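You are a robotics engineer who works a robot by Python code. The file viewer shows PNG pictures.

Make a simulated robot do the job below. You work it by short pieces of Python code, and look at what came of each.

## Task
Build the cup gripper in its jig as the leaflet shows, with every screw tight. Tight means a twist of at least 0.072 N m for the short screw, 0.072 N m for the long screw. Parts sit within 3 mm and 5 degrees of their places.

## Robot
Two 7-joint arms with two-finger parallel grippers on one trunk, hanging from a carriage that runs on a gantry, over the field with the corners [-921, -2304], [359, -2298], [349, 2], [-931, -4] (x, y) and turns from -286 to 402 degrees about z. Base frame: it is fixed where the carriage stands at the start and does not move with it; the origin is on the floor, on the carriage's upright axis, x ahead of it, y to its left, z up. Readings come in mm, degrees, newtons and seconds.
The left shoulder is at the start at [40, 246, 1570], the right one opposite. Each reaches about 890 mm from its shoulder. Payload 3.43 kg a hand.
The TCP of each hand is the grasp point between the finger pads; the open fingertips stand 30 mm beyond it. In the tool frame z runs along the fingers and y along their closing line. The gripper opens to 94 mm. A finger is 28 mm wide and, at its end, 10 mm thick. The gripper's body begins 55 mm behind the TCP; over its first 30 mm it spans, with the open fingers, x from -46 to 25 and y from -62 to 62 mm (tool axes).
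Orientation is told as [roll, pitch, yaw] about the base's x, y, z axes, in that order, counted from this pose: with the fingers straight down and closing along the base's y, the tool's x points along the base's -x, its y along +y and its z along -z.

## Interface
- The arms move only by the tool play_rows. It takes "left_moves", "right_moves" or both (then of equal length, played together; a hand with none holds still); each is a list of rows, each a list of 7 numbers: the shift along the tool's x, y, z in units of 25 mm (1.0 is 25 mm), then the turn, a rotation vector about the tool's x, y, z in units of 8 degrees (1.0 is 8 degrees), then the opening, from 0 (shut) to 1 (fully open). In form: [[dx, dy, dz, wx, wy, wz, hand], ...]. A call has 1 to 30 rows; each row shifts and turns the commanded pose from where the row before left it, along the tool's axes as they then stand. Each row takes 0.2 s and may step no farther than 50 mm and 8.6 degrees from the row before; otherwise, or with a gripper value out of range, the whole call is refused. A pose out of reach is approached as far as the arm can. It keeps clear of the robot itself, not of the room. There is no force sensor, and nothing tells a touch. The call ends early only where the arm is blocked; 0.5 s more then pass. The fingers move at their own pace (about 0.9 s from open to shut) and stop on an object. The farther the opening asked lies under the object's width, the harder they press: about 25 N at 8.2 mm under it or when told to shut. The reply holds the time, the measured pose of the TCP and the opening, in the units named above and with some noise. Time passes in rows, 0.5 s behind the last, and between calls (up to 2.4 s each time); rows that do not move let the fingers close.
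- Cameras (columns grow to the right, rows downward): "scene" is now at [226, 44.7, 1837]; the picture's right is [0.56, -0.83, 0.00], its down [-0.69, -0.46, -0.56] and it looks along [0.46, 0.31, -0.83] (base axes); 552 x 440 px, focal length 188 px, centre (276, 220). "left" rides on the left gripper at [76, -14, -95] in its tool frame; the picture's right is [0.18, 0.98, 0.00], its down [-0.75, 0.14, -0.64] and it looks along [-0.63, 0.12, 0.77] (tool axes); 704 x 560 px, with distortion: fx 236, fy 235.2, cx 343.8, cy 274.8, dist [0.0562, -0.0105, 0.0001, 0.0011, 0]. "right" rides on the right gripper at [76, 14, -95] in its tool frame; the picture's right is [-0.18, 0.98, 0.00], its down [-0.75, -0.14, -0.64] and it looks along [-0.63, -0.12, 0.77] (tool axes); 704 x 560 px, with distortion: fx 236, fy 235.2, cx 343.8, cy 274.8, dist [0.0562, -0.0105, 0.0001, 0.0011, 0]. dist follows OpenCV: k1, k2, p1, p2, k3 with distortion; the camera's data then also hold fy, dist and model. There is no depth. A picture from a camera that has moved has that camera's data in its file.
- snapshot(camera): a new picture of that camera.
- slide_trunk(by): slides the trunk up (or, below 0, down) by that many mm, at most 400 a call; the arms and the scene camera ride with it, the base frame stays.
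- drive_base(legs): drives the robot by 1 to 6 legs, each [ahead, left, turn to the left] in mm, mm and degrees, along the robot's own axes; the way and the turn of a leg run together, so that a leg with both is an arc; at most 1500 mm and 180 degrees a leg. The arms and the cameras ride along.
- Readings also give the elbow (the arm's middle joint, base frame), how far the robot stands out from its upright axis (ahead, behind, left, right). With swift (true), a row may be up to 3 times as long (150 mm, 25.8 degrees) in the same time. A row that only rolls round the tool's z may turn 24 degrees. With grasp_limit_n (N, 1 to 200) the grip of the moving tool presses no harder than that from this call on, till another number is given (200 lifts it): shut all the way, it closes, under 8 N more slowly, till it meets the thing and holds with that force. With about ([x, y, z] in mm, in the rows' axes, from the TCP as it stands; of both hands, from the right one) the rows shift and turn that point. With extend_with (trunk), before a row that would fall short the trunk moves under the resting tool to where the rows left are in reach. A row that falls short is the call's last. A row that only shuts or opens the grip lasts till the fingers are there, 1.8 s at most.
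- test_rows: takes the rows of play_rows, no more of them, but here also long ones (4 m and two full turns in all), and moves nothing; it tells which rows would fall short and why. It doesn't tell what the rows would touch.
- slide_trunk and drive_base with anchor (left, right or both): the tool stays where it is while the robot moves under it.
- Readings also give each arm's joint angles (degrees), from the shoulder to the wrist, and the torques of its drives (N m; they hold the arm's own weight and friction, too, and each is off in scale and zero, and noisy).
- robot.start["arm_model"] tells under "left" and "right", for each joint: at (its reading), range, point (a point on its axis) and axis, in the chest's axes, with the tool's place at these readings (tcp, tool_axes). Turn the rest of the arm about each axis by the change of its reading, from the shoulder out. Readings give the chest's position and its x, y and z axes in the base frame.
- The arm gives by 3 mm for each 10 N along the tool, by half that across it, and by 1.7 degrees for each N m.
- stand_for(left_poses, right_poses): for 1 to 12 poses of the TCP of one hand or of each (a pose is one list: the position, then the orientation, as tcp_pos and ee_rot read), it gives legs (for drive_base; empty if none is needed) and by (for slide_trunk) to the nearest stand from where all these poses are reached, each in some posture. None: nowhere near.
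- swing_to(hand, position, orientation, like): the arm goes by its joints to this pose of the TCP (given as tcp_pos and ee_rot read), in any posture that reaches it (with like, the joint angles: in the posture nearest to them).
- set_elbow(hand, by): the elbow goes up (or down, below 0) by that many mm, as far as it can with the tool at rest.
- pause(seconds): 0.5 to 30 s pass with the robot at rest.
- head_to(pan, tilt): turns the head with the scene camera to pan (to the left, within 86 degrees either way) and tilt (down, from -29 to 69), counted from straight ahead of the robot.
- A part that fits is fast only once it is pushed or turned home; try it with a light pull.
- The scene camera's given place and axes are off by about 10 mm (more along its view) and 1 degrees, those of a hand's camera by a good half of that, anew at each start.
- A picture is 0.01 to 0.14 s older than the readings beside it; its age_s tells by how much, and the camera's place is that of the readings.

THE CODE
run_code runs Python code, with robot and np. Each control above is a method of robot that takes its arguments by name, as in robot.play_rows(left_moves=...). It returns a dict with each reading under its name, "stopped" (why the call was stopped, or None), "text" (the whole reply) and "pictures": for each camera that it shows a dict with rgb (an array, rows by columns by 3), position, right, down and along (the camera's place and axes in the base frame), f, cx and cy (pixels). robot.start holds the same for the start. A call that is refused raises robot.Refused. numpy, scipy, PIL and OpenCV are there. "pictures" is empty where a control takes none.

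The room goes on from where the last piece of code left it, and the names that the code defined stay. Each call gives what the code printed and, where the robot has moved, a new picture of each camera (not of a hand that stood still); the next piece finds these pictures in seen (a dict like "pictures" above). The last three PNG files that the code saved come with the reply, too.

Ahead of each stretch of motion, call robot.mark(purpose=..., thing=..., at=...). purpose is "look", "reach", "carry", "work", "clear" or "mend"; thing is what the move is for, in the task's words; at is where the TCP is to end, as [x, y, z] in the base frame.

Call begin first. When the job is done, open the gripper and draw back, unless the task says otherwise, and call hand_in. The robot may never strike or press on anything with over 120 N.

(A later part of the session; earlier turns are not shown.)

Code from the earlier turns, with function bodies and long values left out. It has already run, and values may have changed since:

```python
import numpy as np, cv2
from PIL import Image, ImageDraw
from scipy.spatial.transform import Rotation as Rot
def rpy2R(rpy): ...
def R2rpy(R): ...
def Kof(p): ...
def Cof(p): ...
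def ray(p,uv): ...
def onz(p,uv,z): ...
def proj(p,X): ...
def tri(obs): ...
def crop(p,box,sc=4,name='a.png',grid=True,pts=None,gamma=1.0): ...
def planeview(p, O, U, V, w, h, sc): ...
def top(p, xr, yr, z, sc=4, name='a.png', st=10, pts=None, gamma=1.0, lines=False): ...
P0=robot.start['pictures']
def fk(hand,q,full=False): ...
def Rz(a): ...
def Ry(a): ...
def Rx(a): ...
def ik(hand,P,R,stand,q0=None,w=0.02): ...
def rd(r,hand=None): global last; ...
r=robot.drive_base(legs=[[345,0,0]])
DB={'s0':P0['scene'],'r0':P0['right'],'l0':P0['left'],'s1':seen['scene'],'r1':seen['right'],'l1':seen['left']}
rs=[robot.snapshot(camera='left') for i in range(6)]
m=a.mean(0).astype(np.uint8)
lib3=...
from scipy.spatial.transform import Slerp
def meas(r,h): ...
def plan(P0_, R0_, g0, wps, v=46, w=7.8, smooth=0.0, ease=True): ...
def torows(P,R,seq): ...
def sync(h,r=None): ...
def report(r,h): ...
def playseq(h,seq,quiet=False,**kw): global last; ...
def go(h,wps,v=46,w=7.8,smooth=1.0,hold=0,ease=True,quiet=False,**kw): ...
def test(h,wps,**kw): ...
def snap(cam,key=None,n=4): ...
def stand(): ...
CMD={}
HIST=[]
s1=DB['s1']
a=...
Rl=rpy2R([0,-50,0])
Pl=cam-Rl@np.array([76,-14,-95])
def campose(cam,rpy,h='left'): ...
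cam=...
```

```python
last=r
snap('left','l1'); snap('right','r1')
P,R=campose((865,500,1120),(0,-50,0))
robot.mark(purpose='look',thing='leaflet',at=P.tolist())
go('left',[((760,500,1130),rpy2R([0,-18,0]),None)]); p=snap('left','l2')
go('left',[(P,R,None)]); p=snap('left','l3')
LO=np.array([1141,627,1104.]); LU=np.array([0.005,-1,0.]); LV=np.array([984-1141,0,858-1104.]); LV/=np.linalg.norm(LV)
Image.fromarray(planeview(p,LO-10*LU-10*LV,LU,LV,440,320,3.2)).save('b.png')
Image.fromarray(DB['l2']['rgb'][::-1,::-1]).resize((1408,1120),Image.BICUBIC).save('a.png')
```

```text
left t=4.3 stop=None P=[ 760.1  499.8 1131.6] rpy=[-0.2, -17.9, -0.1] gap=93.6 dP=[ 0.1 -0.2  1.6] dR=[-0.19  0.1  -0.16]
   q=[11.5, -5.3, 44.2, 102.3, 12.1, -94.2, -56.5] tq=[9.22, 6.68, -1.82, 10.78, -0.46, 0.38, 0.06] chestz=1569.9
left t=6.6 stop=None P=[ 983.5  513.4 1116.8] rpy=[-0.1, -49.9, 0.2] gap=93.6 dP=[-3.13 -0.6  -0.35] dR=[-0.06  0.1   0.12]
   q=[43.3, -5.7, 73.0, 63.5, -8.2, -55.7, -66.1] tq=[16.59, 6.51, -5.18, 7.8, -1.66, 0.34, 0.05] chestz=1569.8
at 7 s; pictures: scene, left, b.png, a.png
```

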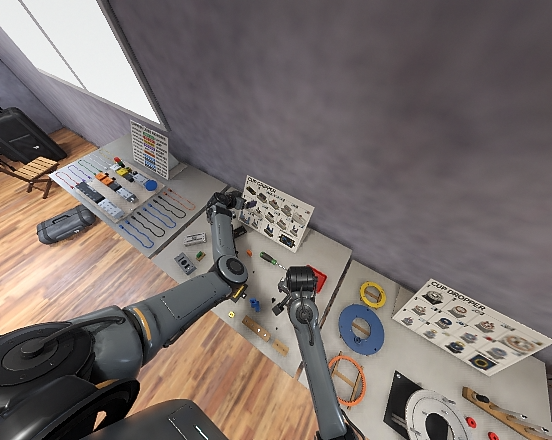

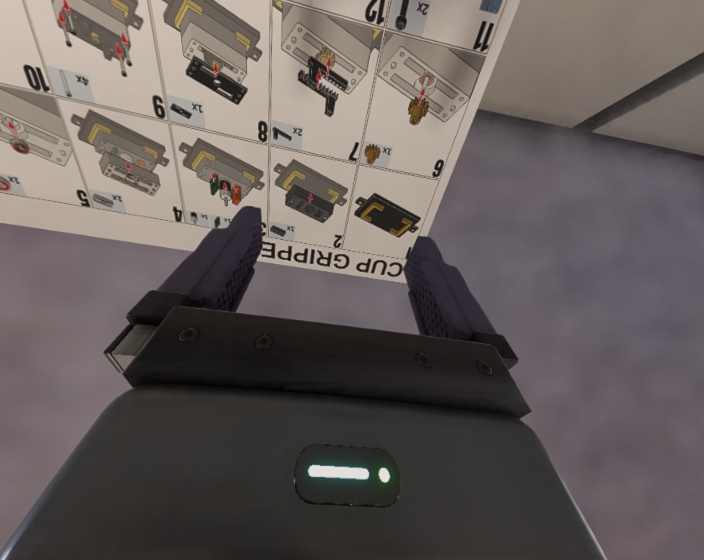

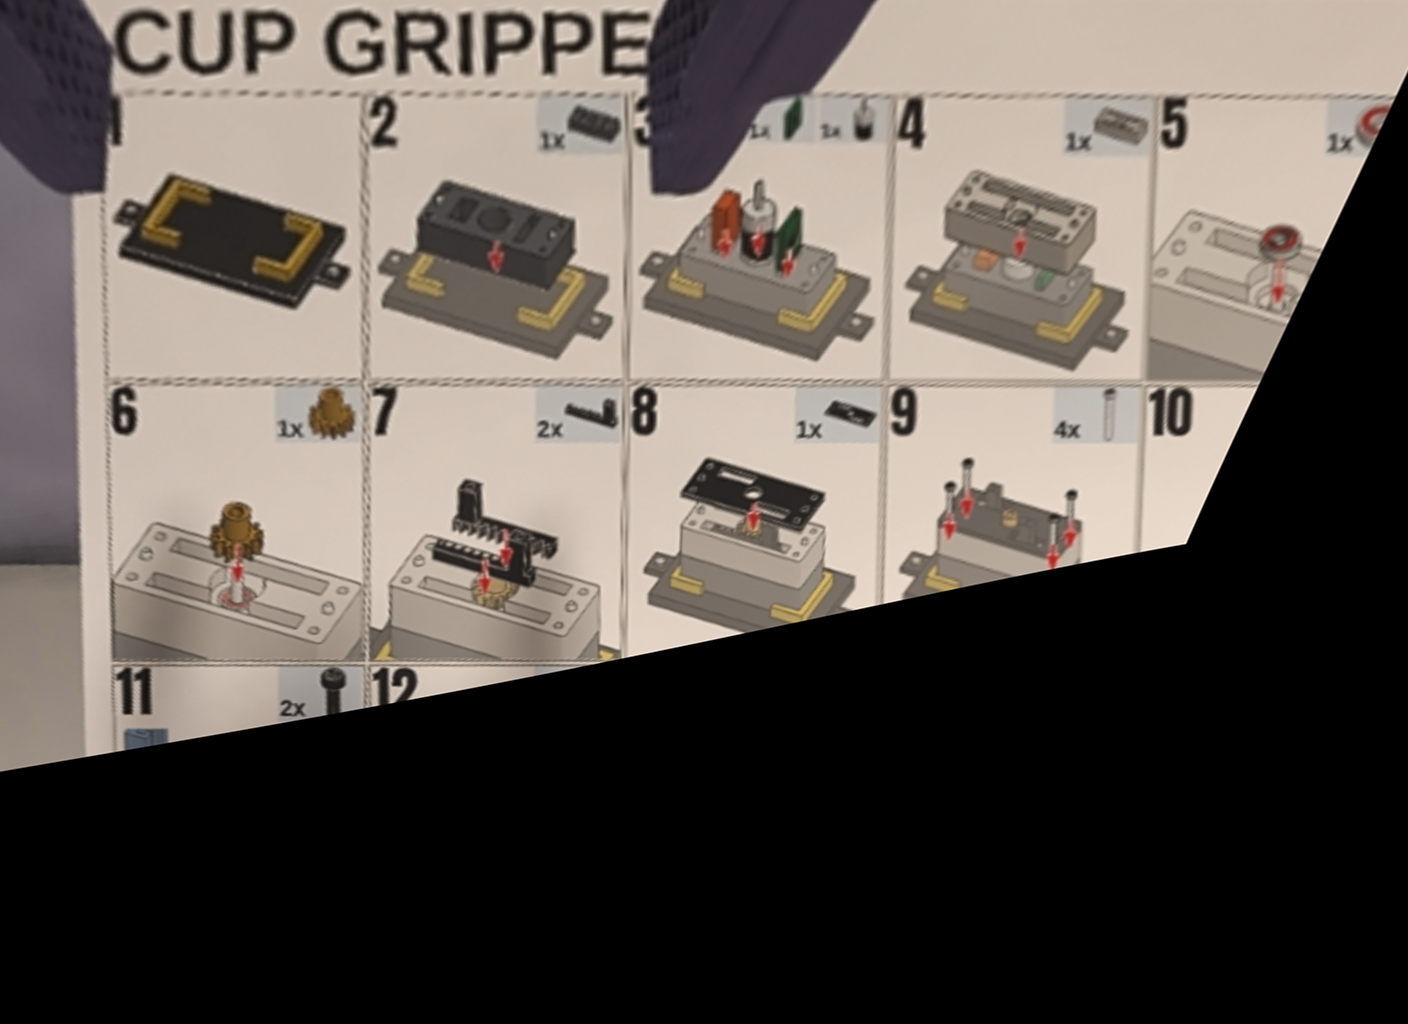

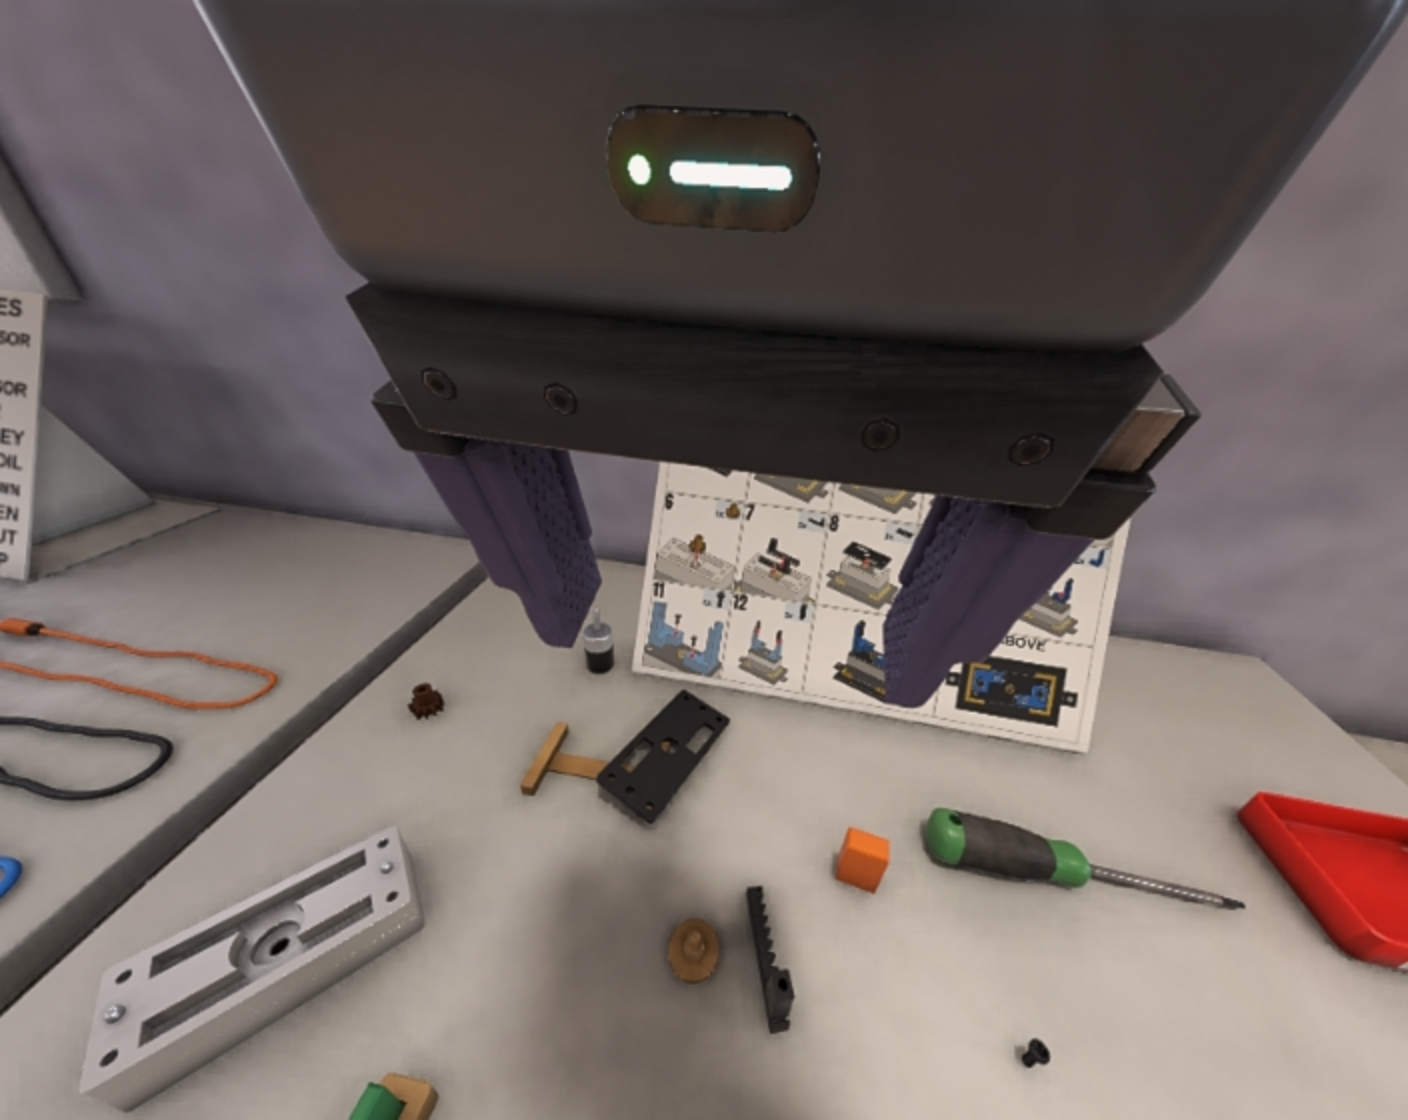

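```python
p=snap('left','l3',n=10)
Image.fromarray(planeview(p,LO+70*LU+15*LV,LU,LV,260,100,6)).save('a.png')
Image.fromarray(planeview(p,LO+0*LU+105*LV,LU,LV,330,100,4.8)).save('b.png')
mask=np.zeros((560,704),np.uint8)
cv2.fillPoly(mask,[np.array([(0,560),(110,400),(105,350),(130,300),(160,285),(245,205),(263,208),(262,250),(236,310),(417,333),(403,265),(417,235),(433,237),(497,333),(520,337),(530,415),(640,560)])],255)
def vis(cam,rpy):
    P,R=campose(cam,rpy)
    Rc=meas(last,'left')[1].T@Cof(p)
    q=dict(p);C=R@Rc;q['position']=np.array(cam,float);q['right'],q['down'],q['along']=C.T
    im=np.full((560,704,3),200,np.uint8);im[mask>0]=60;im[::10]=im[::10]//2;im[:,::10]=im[:,::10]//2;q['rgb']=im
    return planeview(q,LO,LU,LV,420,297,1)
c=[((880,380,1075),(0,-28,0)),((870,340,1050),(0,-35,0)),((880,340,1060),(0,-32,10)),((870,400,1060),(0,-32,10)),((870,400,1060),(0,-32,-10)),((860,360,1060),(0,-35,-10))]
ims=[vis(*x) for x in c]
Image.fromarray(np.vstack([np.hstack(ims[:3]),np.hstack(ims[3:])])).save('c.png')
```

```text
at 7 s; pictures: a.png, b.png, c.png
```

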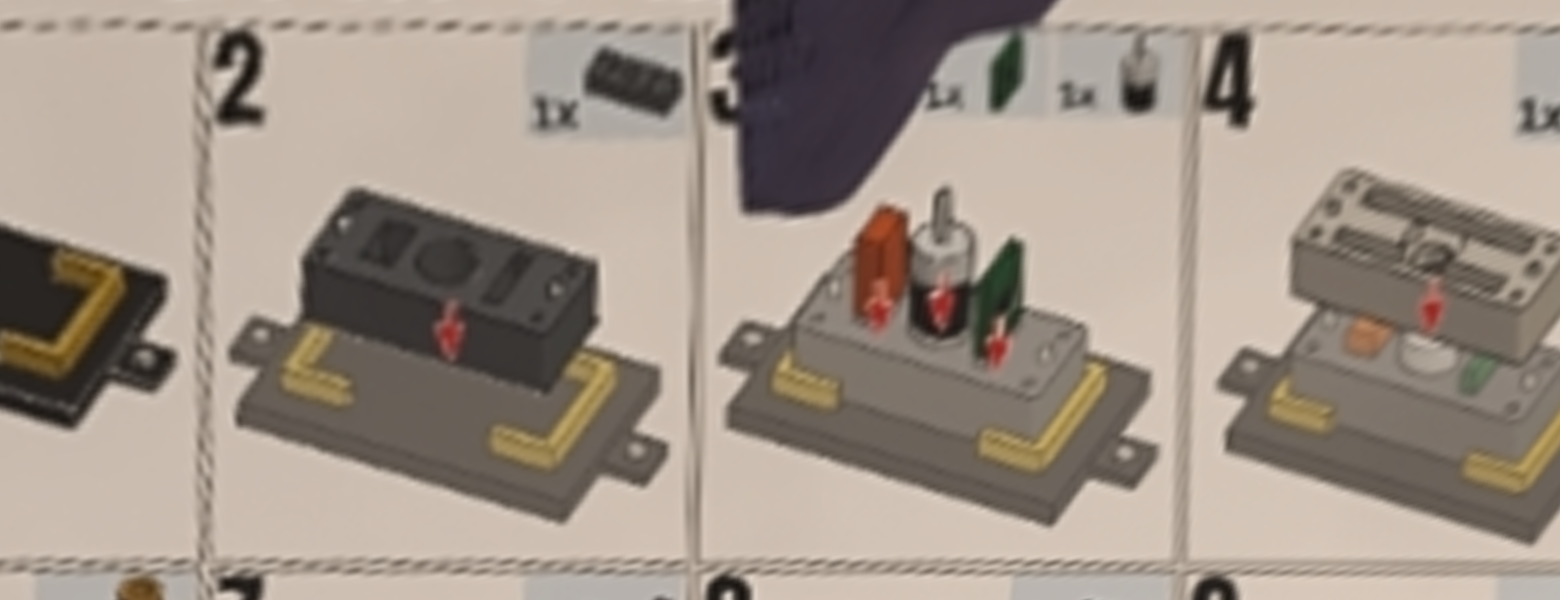

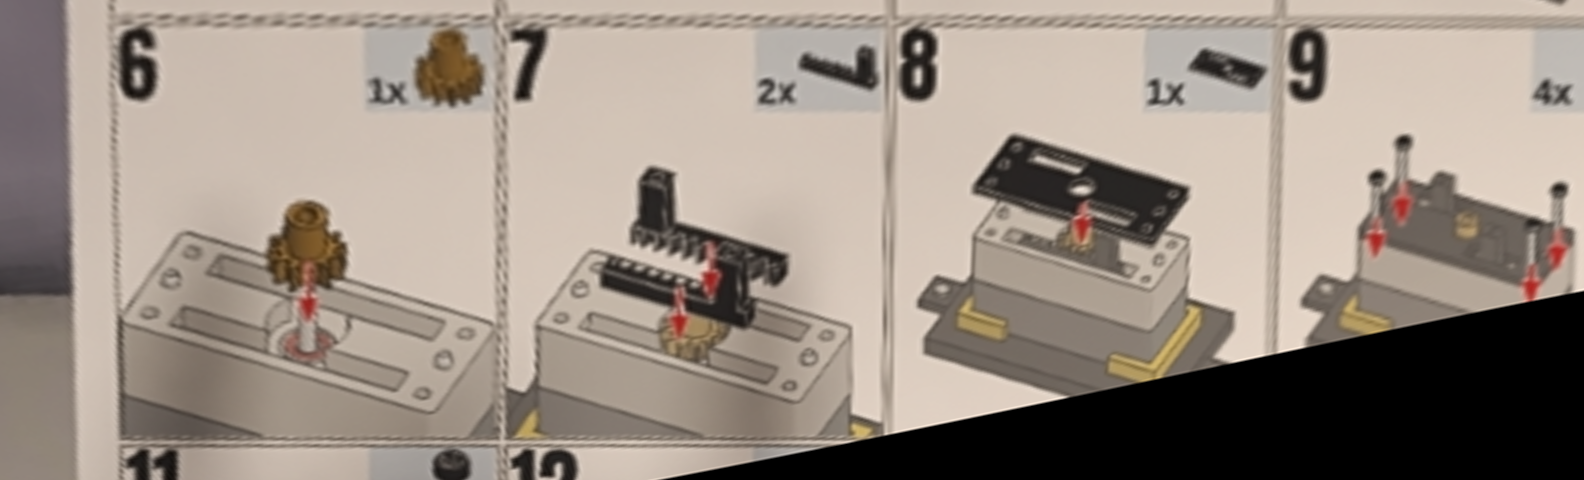

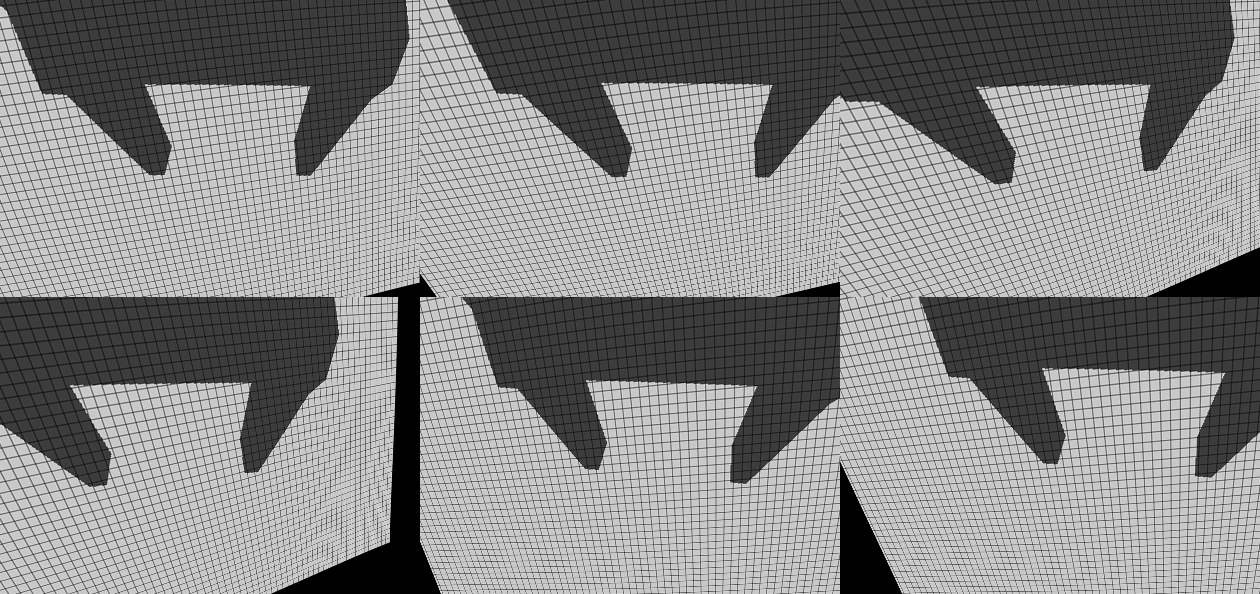

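```python
P,R=campose((882,425,1062),(0,-31,0))
print(P); test('left',[(P,R,None)])
robot.mark(purpose='look',thing='leaflet',at=P.tolist())
go('left',[(P,R,None)],hold=1); p=snap('left','l4',n=10)
Image.fromarray(planeview(p,LO-10*LU-10*LV,LU,LV,440,320,3.2)).save('a.png')
Image.fromarray(planeview(p,LO+0*LU+190*LV,LU,LV,220,105,7)).save('b.png')
Image.fromarray(planeview(p,LO+220*LU+100*LV,LU,LV,205,200,6)).save('c.png')
```

```text
[ 996.07  439.   1019.71]
4 rows: every row is in reach
left t=8.0 stop=None P=[ 995.8  438.9 1020. ] rpy=[0.2, -31.1, 0.2] gap=93.6 dP=[-0.27 -0.1   0.29] dR=[ 0.17 -0.1   0.3 ]
   q=[42.6, -1.2, 55.0, 40.0, 14.4, -44.6, -64.7] tq=[18.67, 5.11, -3.14, 8.36, -1.18, 0.2, 0.03] chestz=1569.5
at 8 s; pictures: scene, left, a.png, b.png, c.png
```

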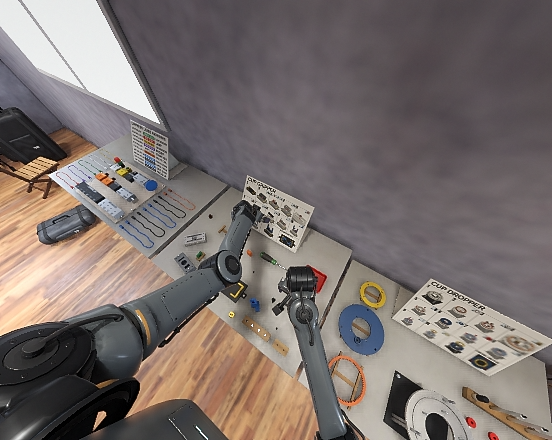

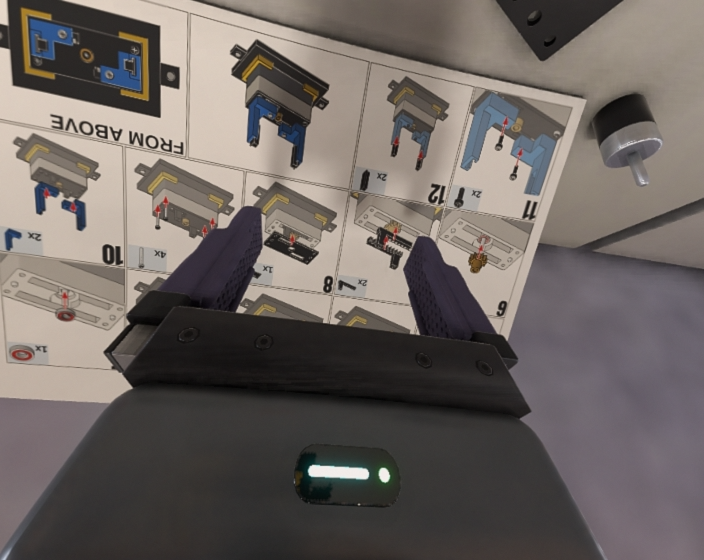

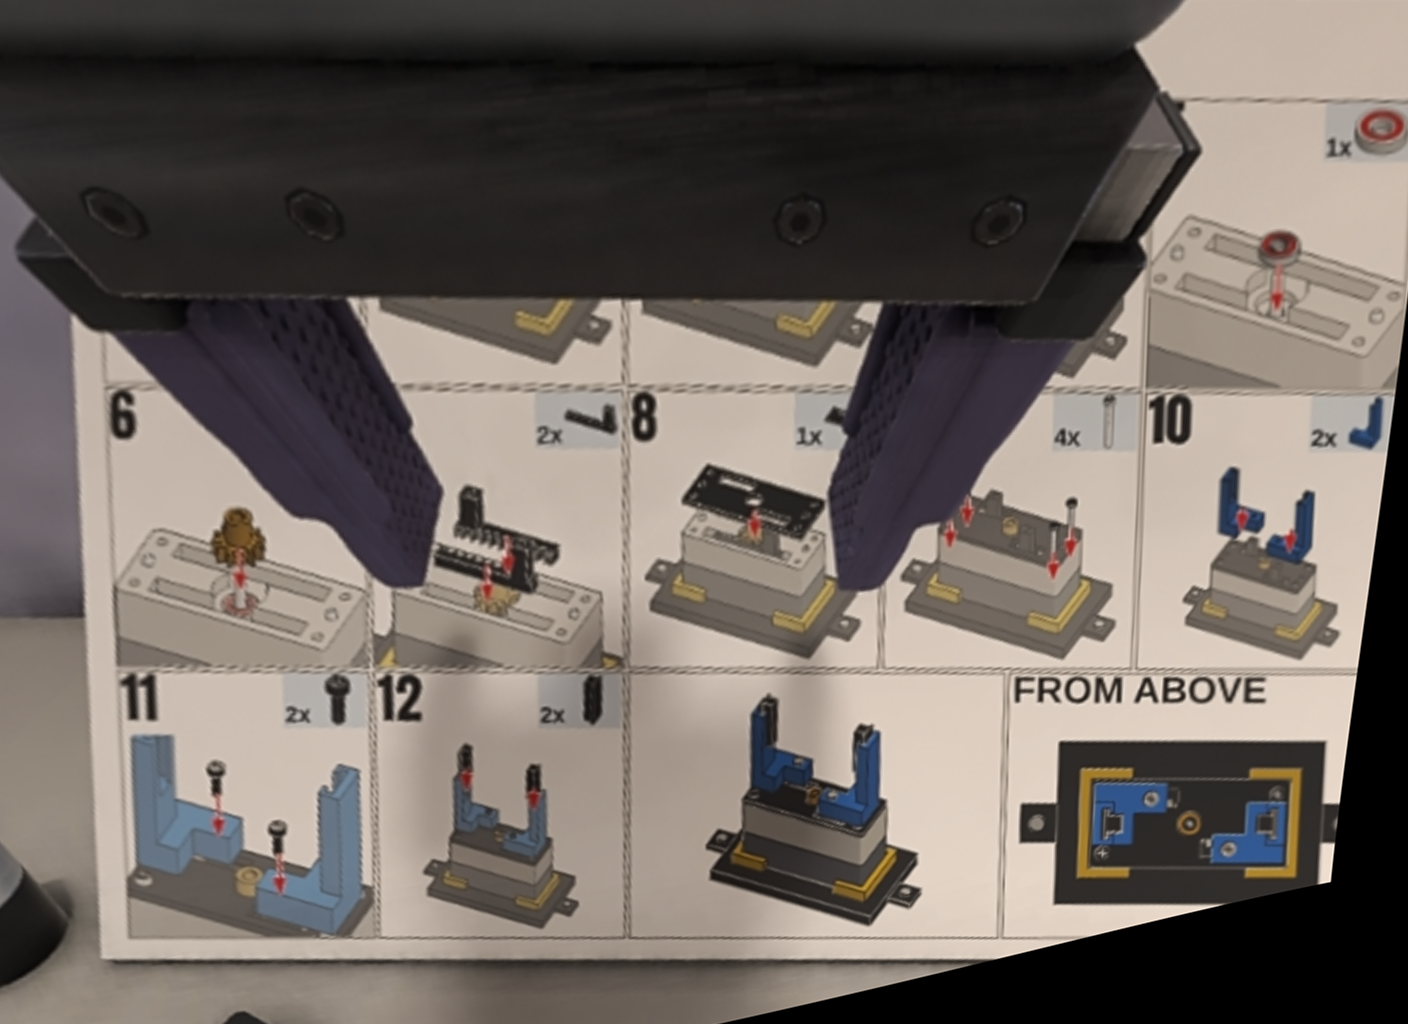

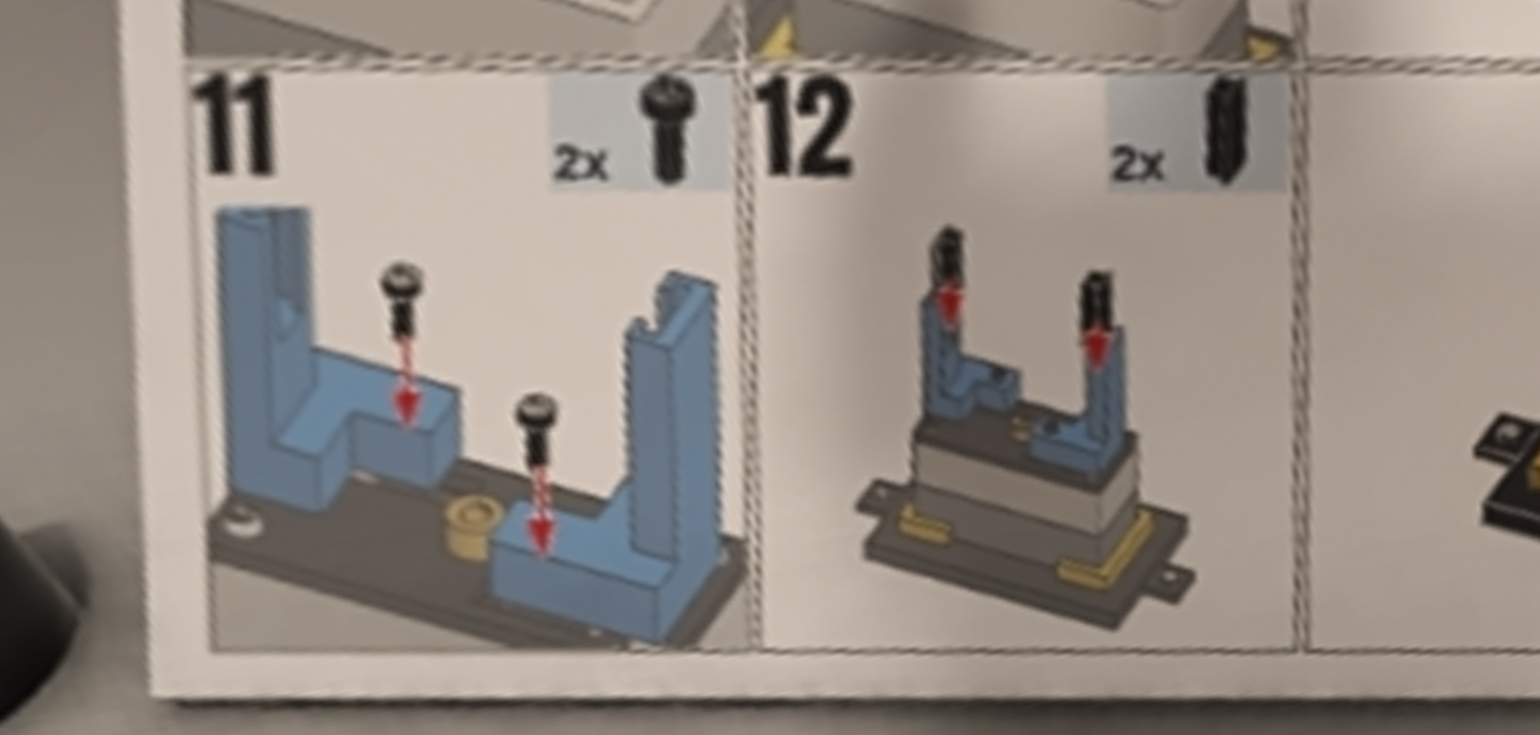

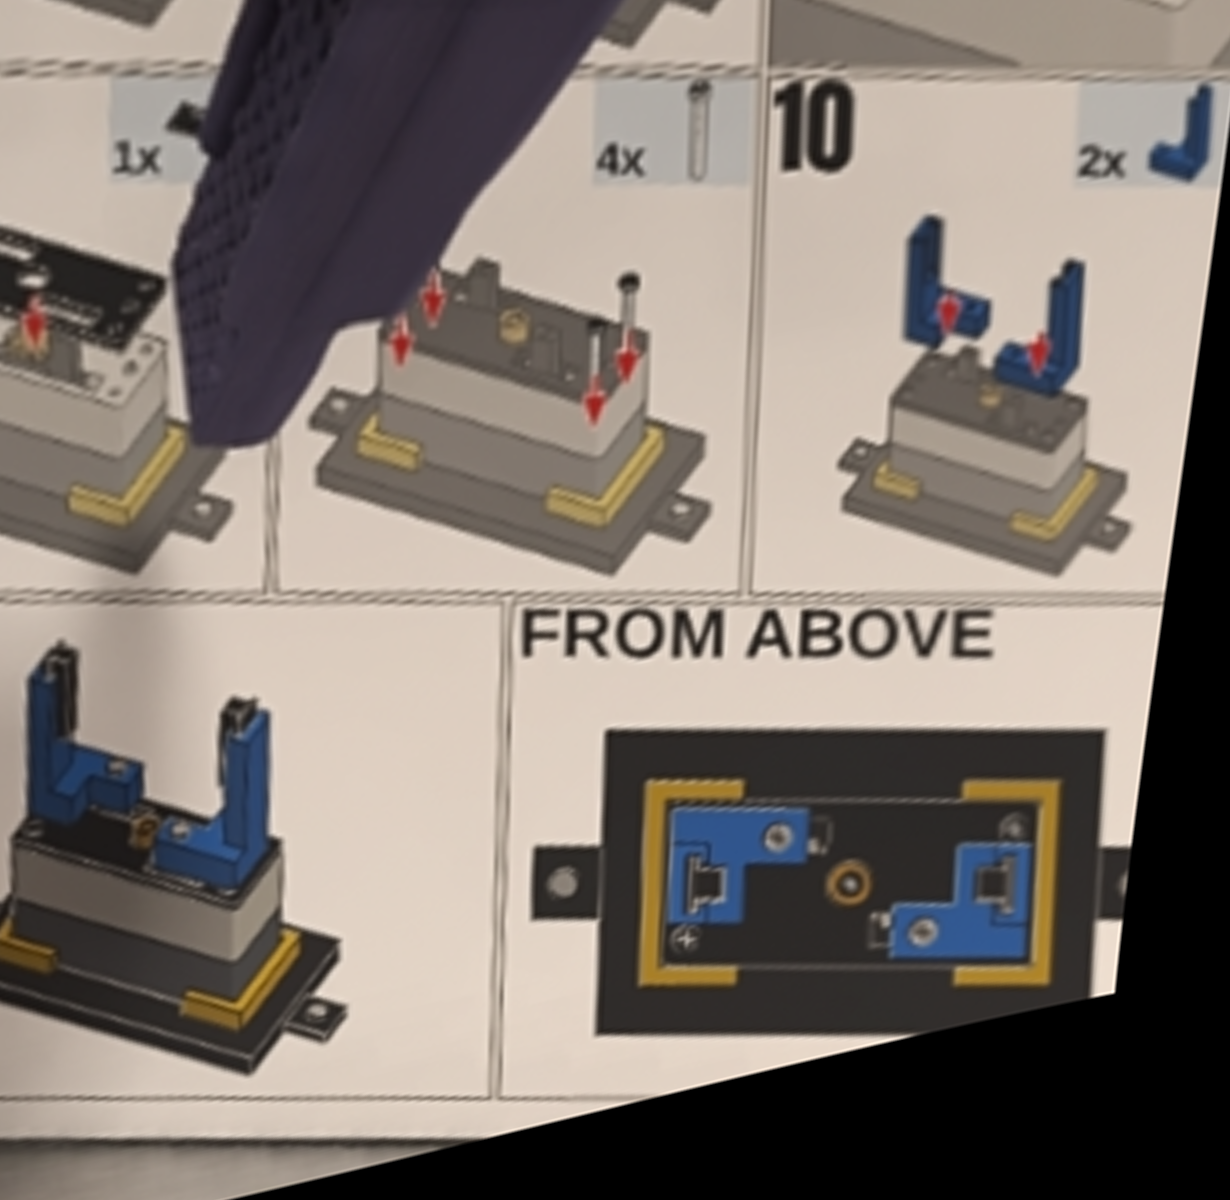

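```python
import time
rr=[];pp=[]
for i in range(8):
    r=robot.pause(seconds=0.5); q=robot.snapshot(camera='left')['pictures']['left']; rr.append(r);pp.append(q)
    print(r['time_s'],r['left_tcp_pos'],r['left_ee_rot'],q['position'],np.round(q['along'],4).tolist(),r['left_joint angles'],r['left_joint torques'],r['chest position'],r['left_finger_gap'])
last=r
print(CMD['left'][0], fk('left',r['left_joint angles'])[0]+r['chest position'])
print(open('now.json').read()[:600])
```

```text
8.5 [995.9, 438.9, 1020.3] [0.1, -31.1, 0.2] [ 880.4  423.8 1061.7] [0.9367, 0.1207, -0.3289] [42.7, -1.2, 55.1, 40.0, 14.4, -44.7, -64.7] [18.37, 4.91, -3.26, 8.16, -1.17, 0.32, 0.03] [337.2, -0.9, 1569.5] 93.6
9.0 [995.9, 439.0, 1020.3] [0.1, -31.1, 0.2] [ 880.4  423.8 1061.7] [0.9367, 0.1207, -0.3287] [42.7, -1.2, 55.1, 40.0, 14.4, -44.7, -64.7] [18.24, 4.69, -3.27, 8.0, -1.13, 0.33, 0.04] [337.2, -0.9, 1569.5] 93.6
9.5 [995.9, 438.9, 1020.3] [0.1, -31.1, 0.2] [ 880.4  423.8 1061.7] [0.9367, 0.1206, -0.3288] [42.7, -1.2, 55.1, 40.0, 14.4, -44.7, -64.7] [18.37, 4.66, -3.36, 8.03, -1.13, 0.33, 0.03] [337.2, -0.9, 1569.5] 93.6
10.1 [995.9, 438.9, 1020.3] [0.1, -31.1, 0.2] [ 880.4  423.8 1061.7] [0.9367, 0.1206, -0.3288] [42.7, -1.2, 55.1, 40.0, 14.4, -44.7, -64.7] [18.29, 4.79, -3.34, 8.0, -1.13, 0.31, 0.03] [337.2, -0.9, 1569.5] 93.6
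10.6 [995.9, 438.9, 1020.3] [0.1, -31.1, 0.2] [ 880.4  423.8 1061.7] [0.9367, 0.1206, -0.3288] [42.7, -1.2, 55.1, 40.0, 14.4, -44.7, -64.7] [18.36, 4.9, -3.29, 8.04, -1.13, 0.32, 0.04] [337.2, -0.9, 1569.5] 93.6
11.1 [995.9, 438.9, 1020.3] [0.1, -31.1, 0.2] [ 880.4  423.8 1061.7] [0.9367, 0.1206, -0.3288] [42.7, -1.2, 55.1, 40.0, 14.4, -44.7, -64.7] [18.35, 4.78, -3.27, 7.99, -1.13, 0.34, 0.03] [337.2, -0.9, 1569.5] 93.6
11.6 [995.9, 438.9, 1020.3] [0.1, -31.1, 0.2] [ 880.4  423.8 1061.7] [0.9367, 0.1206, -0.3288] [42.7, -1.2, 55.1, 40.0, 14.4, -44.7, -64.7] [18.34, 4.84, -3.3, 8.01, -1.17, 0.34, 0.04] [337.2, -0.9, 1569.5] 93.6
12.1 [995.9, 438.9, 1020.3] [0.1, -31.1, 0.2] [ 880.4  423.8 1061.7] [0.9367, 0.1206, -0.3288] [42.7, -1.2, 55.1, 40.0, 14.4, -44.7, -64.7] [18.29, 4.78, -3.28, 8.06, -1.14, 0.37, 0.03] [337.2, -0.9, 1569.5] 93.6
[ 996.07  439.   1019.71] [ 996.35  438.56 1019.57]
{"scene": "pics/073_scene", "right": "pics/073_right", "left": "pics/073_left"}
at 12 s; pictures: scene
```

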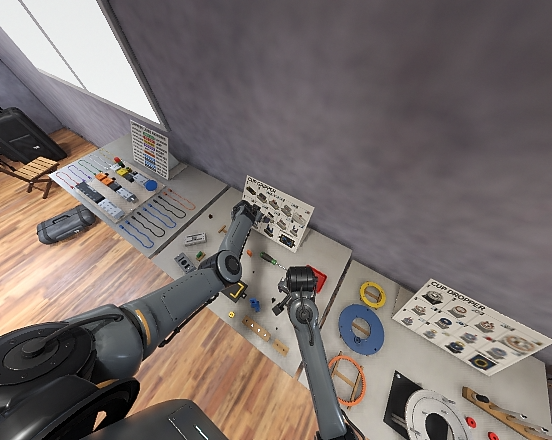

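```python
DB['l4b']=snap('left',n=6)
for k in ['l1','l2','l3','l4','l4b','r1']:
    p=DB[k];h=p['cam']
    ch=np.array([335.8,-0.4,1569.8])
    F=fk(h,p['q'])
    for nm,(P,R) in (('cmd',p['cmd']),('meas',p['meas']),('fk',(F[0]+ch,F[1]))):
        Rc=R.T@Cof(p)
        print(k,nm,P,R.T@(p['position']-P),Rot.from_matrix(Rc).as_euler('xyz',degrees=True))
crop(DB['l4b'],(120,190,540,380),3.4,'a.png',gamma=0.6)
crop(DB['l1'],(0,360,120,520),6,'b.png',gamma=0.6)
crop(DB['r1'],(130,180,630,380),2.9,'c.png',gamma=0.6)
```

```text
l1 cmd [ 574.   311.6 1103.2] [ 77.6 -15.8 -95.8] [-39.92   0.05  79.32]
l1 meas [ 574.3  312.4 1102.6] [ 78.07 -16.6  -96.26] [-40.01   0.03  79.32]
l1 fk [ 573.55  311.53 1103.28] [ 77.19 -15.56 -95.72] [-39.92   0.03  79.43]
l2 cmd [ 760.  500. 1130.] [ 75.07 -15.6  -95.47] [-39.91  -0.19  79.48]
l2 meas [ 760.1  499.8 1131.6] [ 75.8  -15.9  -93.78] [-40.05   0.02  79.39]
l2 fk [ 759.87  499.94 1131.15] [ 75.34 -15.85 -94.25] [-39.97   0.    79.5 ]
l3 cmd [ 986.63  514.   1117.15] [ 78.14 -16.   -98.17] [-39.81   0.06  79.21]
l3 meas [ 983.5  513.4 1116.8] [ 76.06 -15.14 -95.88] [-39.9   -0.01  79.33]
l3 fk [ 983.07  514.08 1117.5 ] [ 76.31 -15.65 -95.14] [-39.88  -0.11  79.33]
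l4 cmd [ 996.07  439.   1019.71] [ 77.63 -15.3  -95.4 ] [-40.14   0.16  79.36]
l4 meas [ 995.8  438.9 1020. ] [ 77.42 -14.46 -95.22] [-39.99  -0.12  79.53]
l4 fk [ 994.37  439.22 1019.12] [ 75.68 -15.28 -95.22] [-40.    -0.02  79.29]
l4b cmd [ 996.07  439.   1019.71] [ 77.53 -15.2  -95.57] [-40.16   0.12  79.36]
l4b meas [ 995.9  438.9 1020.3] [ 77.56 -14.53 -95.16] [-40.02  -0.06  79.54]
l4b fk [ 994.95  439.06 1019.87] [ 76.39 -15.07 -95.08] [-39.99   0.06  79.39]
r1 cmd [ 721.7   68.5 1141.5] [ 75.2  15.7 -93.8] [-39.95   0.09 100.63]
r1 meas [ 721.5   68.5 1141.8] [ 75.    15.54 -93.53] [-39.93   0.19 100.63]
r1 fk [ 721.24   68.19 1141.11] [ 74.78  16.   -94.16] [-39.97   0.1  100.62]
at 12 s; pictures: a.png, b.png, c.png
```

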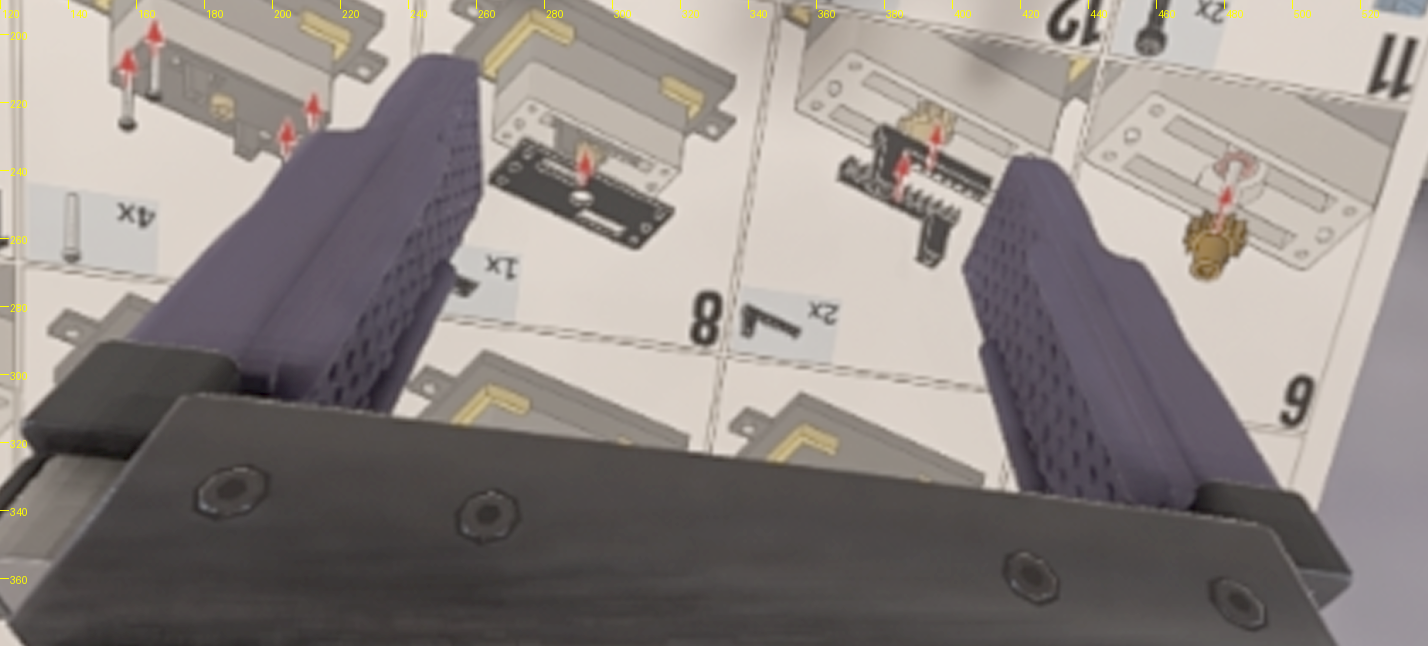

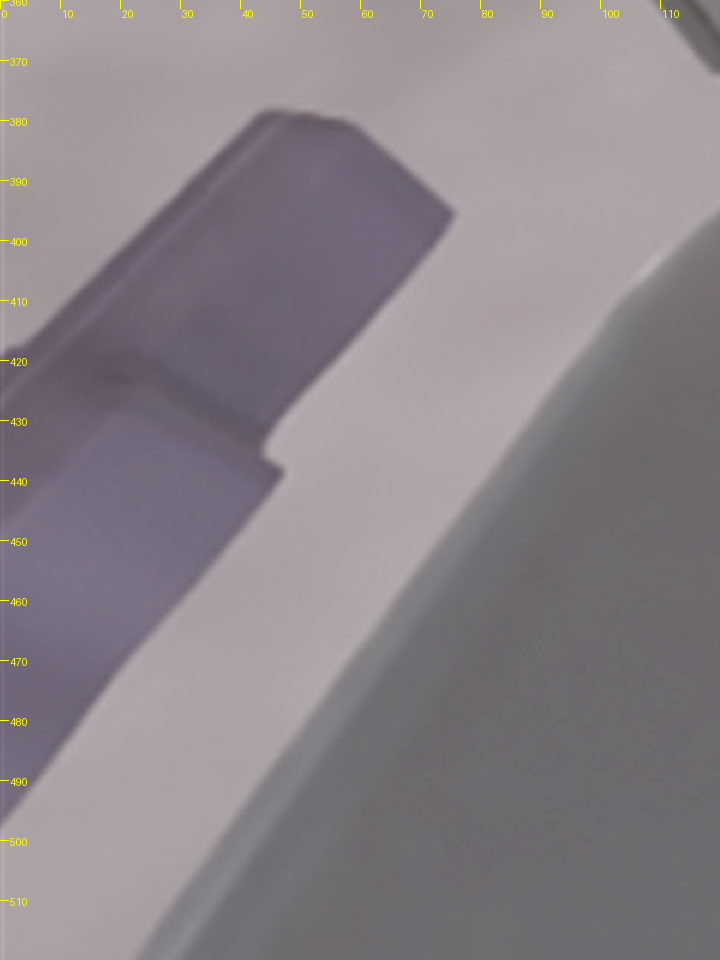

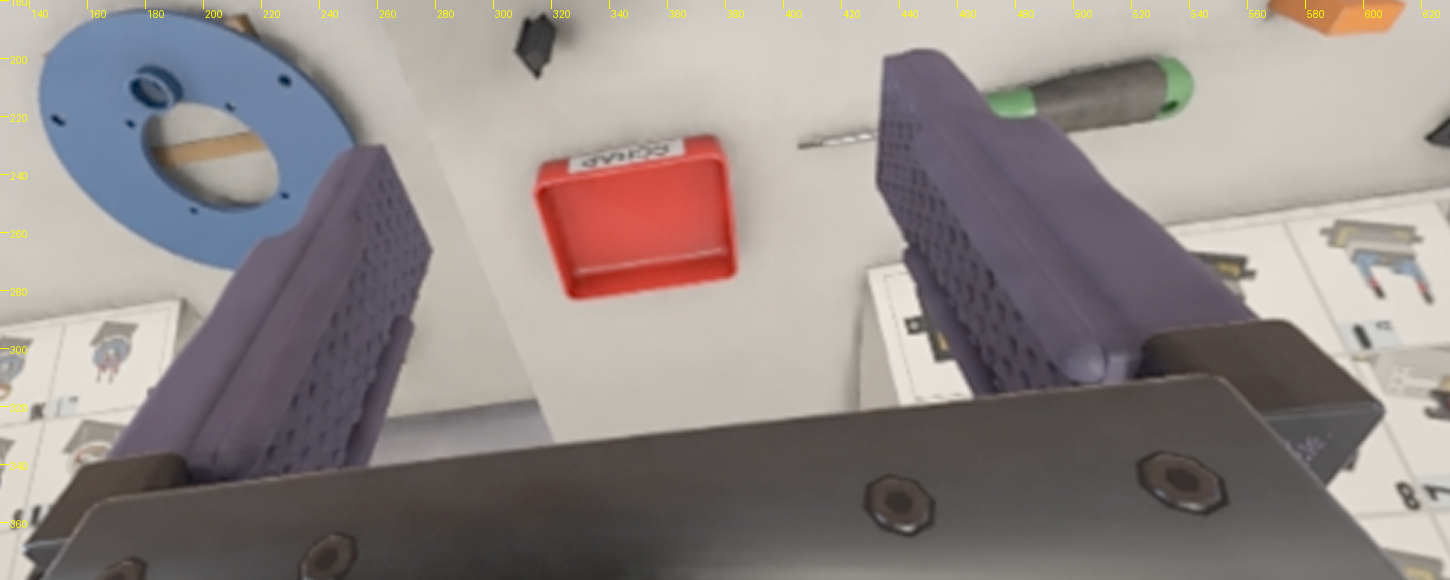

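```python
NOM={'left':(np.array([76.3,-15.3,-95.1]),Rot.from_euler('xyz',[-39.97,0,79.4],degrees=True).as_matrix()),
     'right':(np.array([76.3,15.3,-95.1]),Rot.from_euler('xyz',[-39.97,0,100.6],degrees=True).as_matrix())}
def mk(p,pos,C):
    q=dict(p);q['position']=np.array(pos,float);q['right'],q['down'],q['along']=C.T;return q
def onplane(p,uv,ax,val):
    o,v=ray(p,uv);return o+v*(val-o[ax])/v[ax]
tl=mk(DB['l4'],*NOM['left']);tr=mk(DB['r1'],*NOM['right'])
for uv,y in [((259.5,208),-46.8),((262,246),-46.8),((418,236),46.8),((403,268),46.8)]: print('L',onplane(tl,uv,1,y))
for uv,y in [((262.3,230),-47),((278.7,266),-47),((435,200),47),((432.3,243),47)]: print('R',onplane(tr,uv,1,y))
for uv in [(188,334),(263.5,341.5),(423,359.5),(484,368)]: print('Ls',onplane(tl,uv,0,25))
for uv in [(169,382),(243,372.5),(440,353.7),(537.5,346.5)]: print('Rs',onplane(tr,uv,0,25))
# features between l2,l3,l4 on the leaflet via plane rectification
def lk_match(pa,pb,O,U,V,w,h,sc=2,win=21,maxn=300,mask=None):
    A=cv2.cvtColor(planeview(pa,O,U,V,w,h,sc),cv2.COLOR_RGB2GRAY);B=cv2.cvtColor(planeview(pb,O,U,V,w,h,sc),cv2.COLOR_RGB2GRAY)
    def ok(p):
        q=dict(p);m=np.zeros((560,704,3),np.uint8);m[3:-3,3:-3]=255;m[GM[p.get('cam','left')]>0]=0;q['rgb']=m
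        return cv2.erode((planeview(q,O,U,V,w,h,sc)[...,0]>250).astype(np.uint8),np.ones((win+14,win+14)),borderValue=0)
    m=ok(pa)&ok(pb)
    if mask is not None: m&=mask
    pts=cv2.goodFeaturesToTrack(A,maxn,0.03,12,mask=m,blockSize=9)
    res=[]
    if pts is None: return res
    hw=win//2;S=7*sc
    for x,y in pts[:,0].astype(int):
        if y-hw-S<0 or x-hw-S<0 or y+hw+S>=A.shape[0] or x+hw+S>=A.shape[1]: continue
        c=cv2.matchTemplate(B[y-hw-S:y+hw+S+1,x-hw-S:x+hw+S+1],A[y-hw:y+hw+1,x-hw:x+hw+1],cv2.TM_CCOEFF_NORMED)
        i,j=np.unravel_index(c.argmax(),c.shape)
        if c.max()<0.88 or min(i,j)==0 or max(i,j)==2*S: continue
        dx=0.5*(c[i,j-1]-c[i,j+1])/(c[i,j-1]-2*c[i,j]+c[i,j+1]);dy=0.5*(c[i-1,j]-c[i+1,j])/(c[i-1,j]-2*c[i,j]+c[i+1,j])
        Xa=O+x/sc*U+y/sc*V;Xb=O+(x+j-S+dx)/sc*U+(y+i-S+dy)/sc*V
        res.append((proj(pa,Xa)[0],proj(pb,Xb)[0],Xa,(Xb-Xa)))
    return res
GM={'left':cv2.dilate(mask,np.ones((7,7)))}
mr=np.zeros((560,704),np.uint8);cv2.fillPoly(mr,[np.array([(35,560),(118,447),(105,440),(140,365),(160,338),(247,230),(264,229),(280,266),(258,340),(466,316),(431,243),(434,198),(455,196),(563,292),(610,320),(635,400),(704,490),(704,560)])],255);GM['right']=cv2.dilate(mr,np.ones((7,7)))
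M={}
for a,b in [('l3','l4b'),('l2','l4b'),('l2','l3')]:
    M[a,b]=lk_match(DB[a],DB[b],LO,LU,LV,420,297,2,31); print(a,b,len(M[a,b]),np.mean([m[3] for m in M[a,b]],0) if M[a,b] else None)
```

```text
L [ 19.59 -46.8   15.69]
L [ -3.66 -46.8   16.86]
L [ 6.63 46.8  39.64]
L [-21.06  46.8   40.44]
R [ 14.38 -47.    33.96]
R [-13.58 -47.    33.41]
R [27.22 47.    7.02]
R [ 4.87 47.    6.58]
Ls [ 25.   -41.73 -61.74]
Ls [ 25.   -25.14 -61.88]
Ls [ 25.    14.9  -62.17]
Ls [ 25.    31.3  -62.51]
Rs [ 25.   -39.34 -65.31]
Rs [ 25.   -19.75 -65.09]
Rs [ 25.    27.64 -65.3 ]
Rs [ 25.    47.05 -65.43]
l3 l4b 60 [-1.08 -0.49 -1.7 ]
l2 l4b 113 [ 0.99 -0.04  1.55]
l2 l3 60 [1.8  1.21 2.83]
at 12 s; pictures: none, as the robot has not moved
```

```python
for k in ('l0','r0'): DB[k]['cam']='left' if k[0]=='l' else 'right'
crop(DB['l2'],(400,0,704,240),4.6,'a.png',gamma=0.8)
crop(DB['l2'],(60,0,400,200),4.2,'b.png',gamma=0.8)
top(DB['l1'],(500,900),(-20,850),858,1.6,'c.png',st=50)
```

```text
at 12 s; pictures: a.png, b.png, c.png
```

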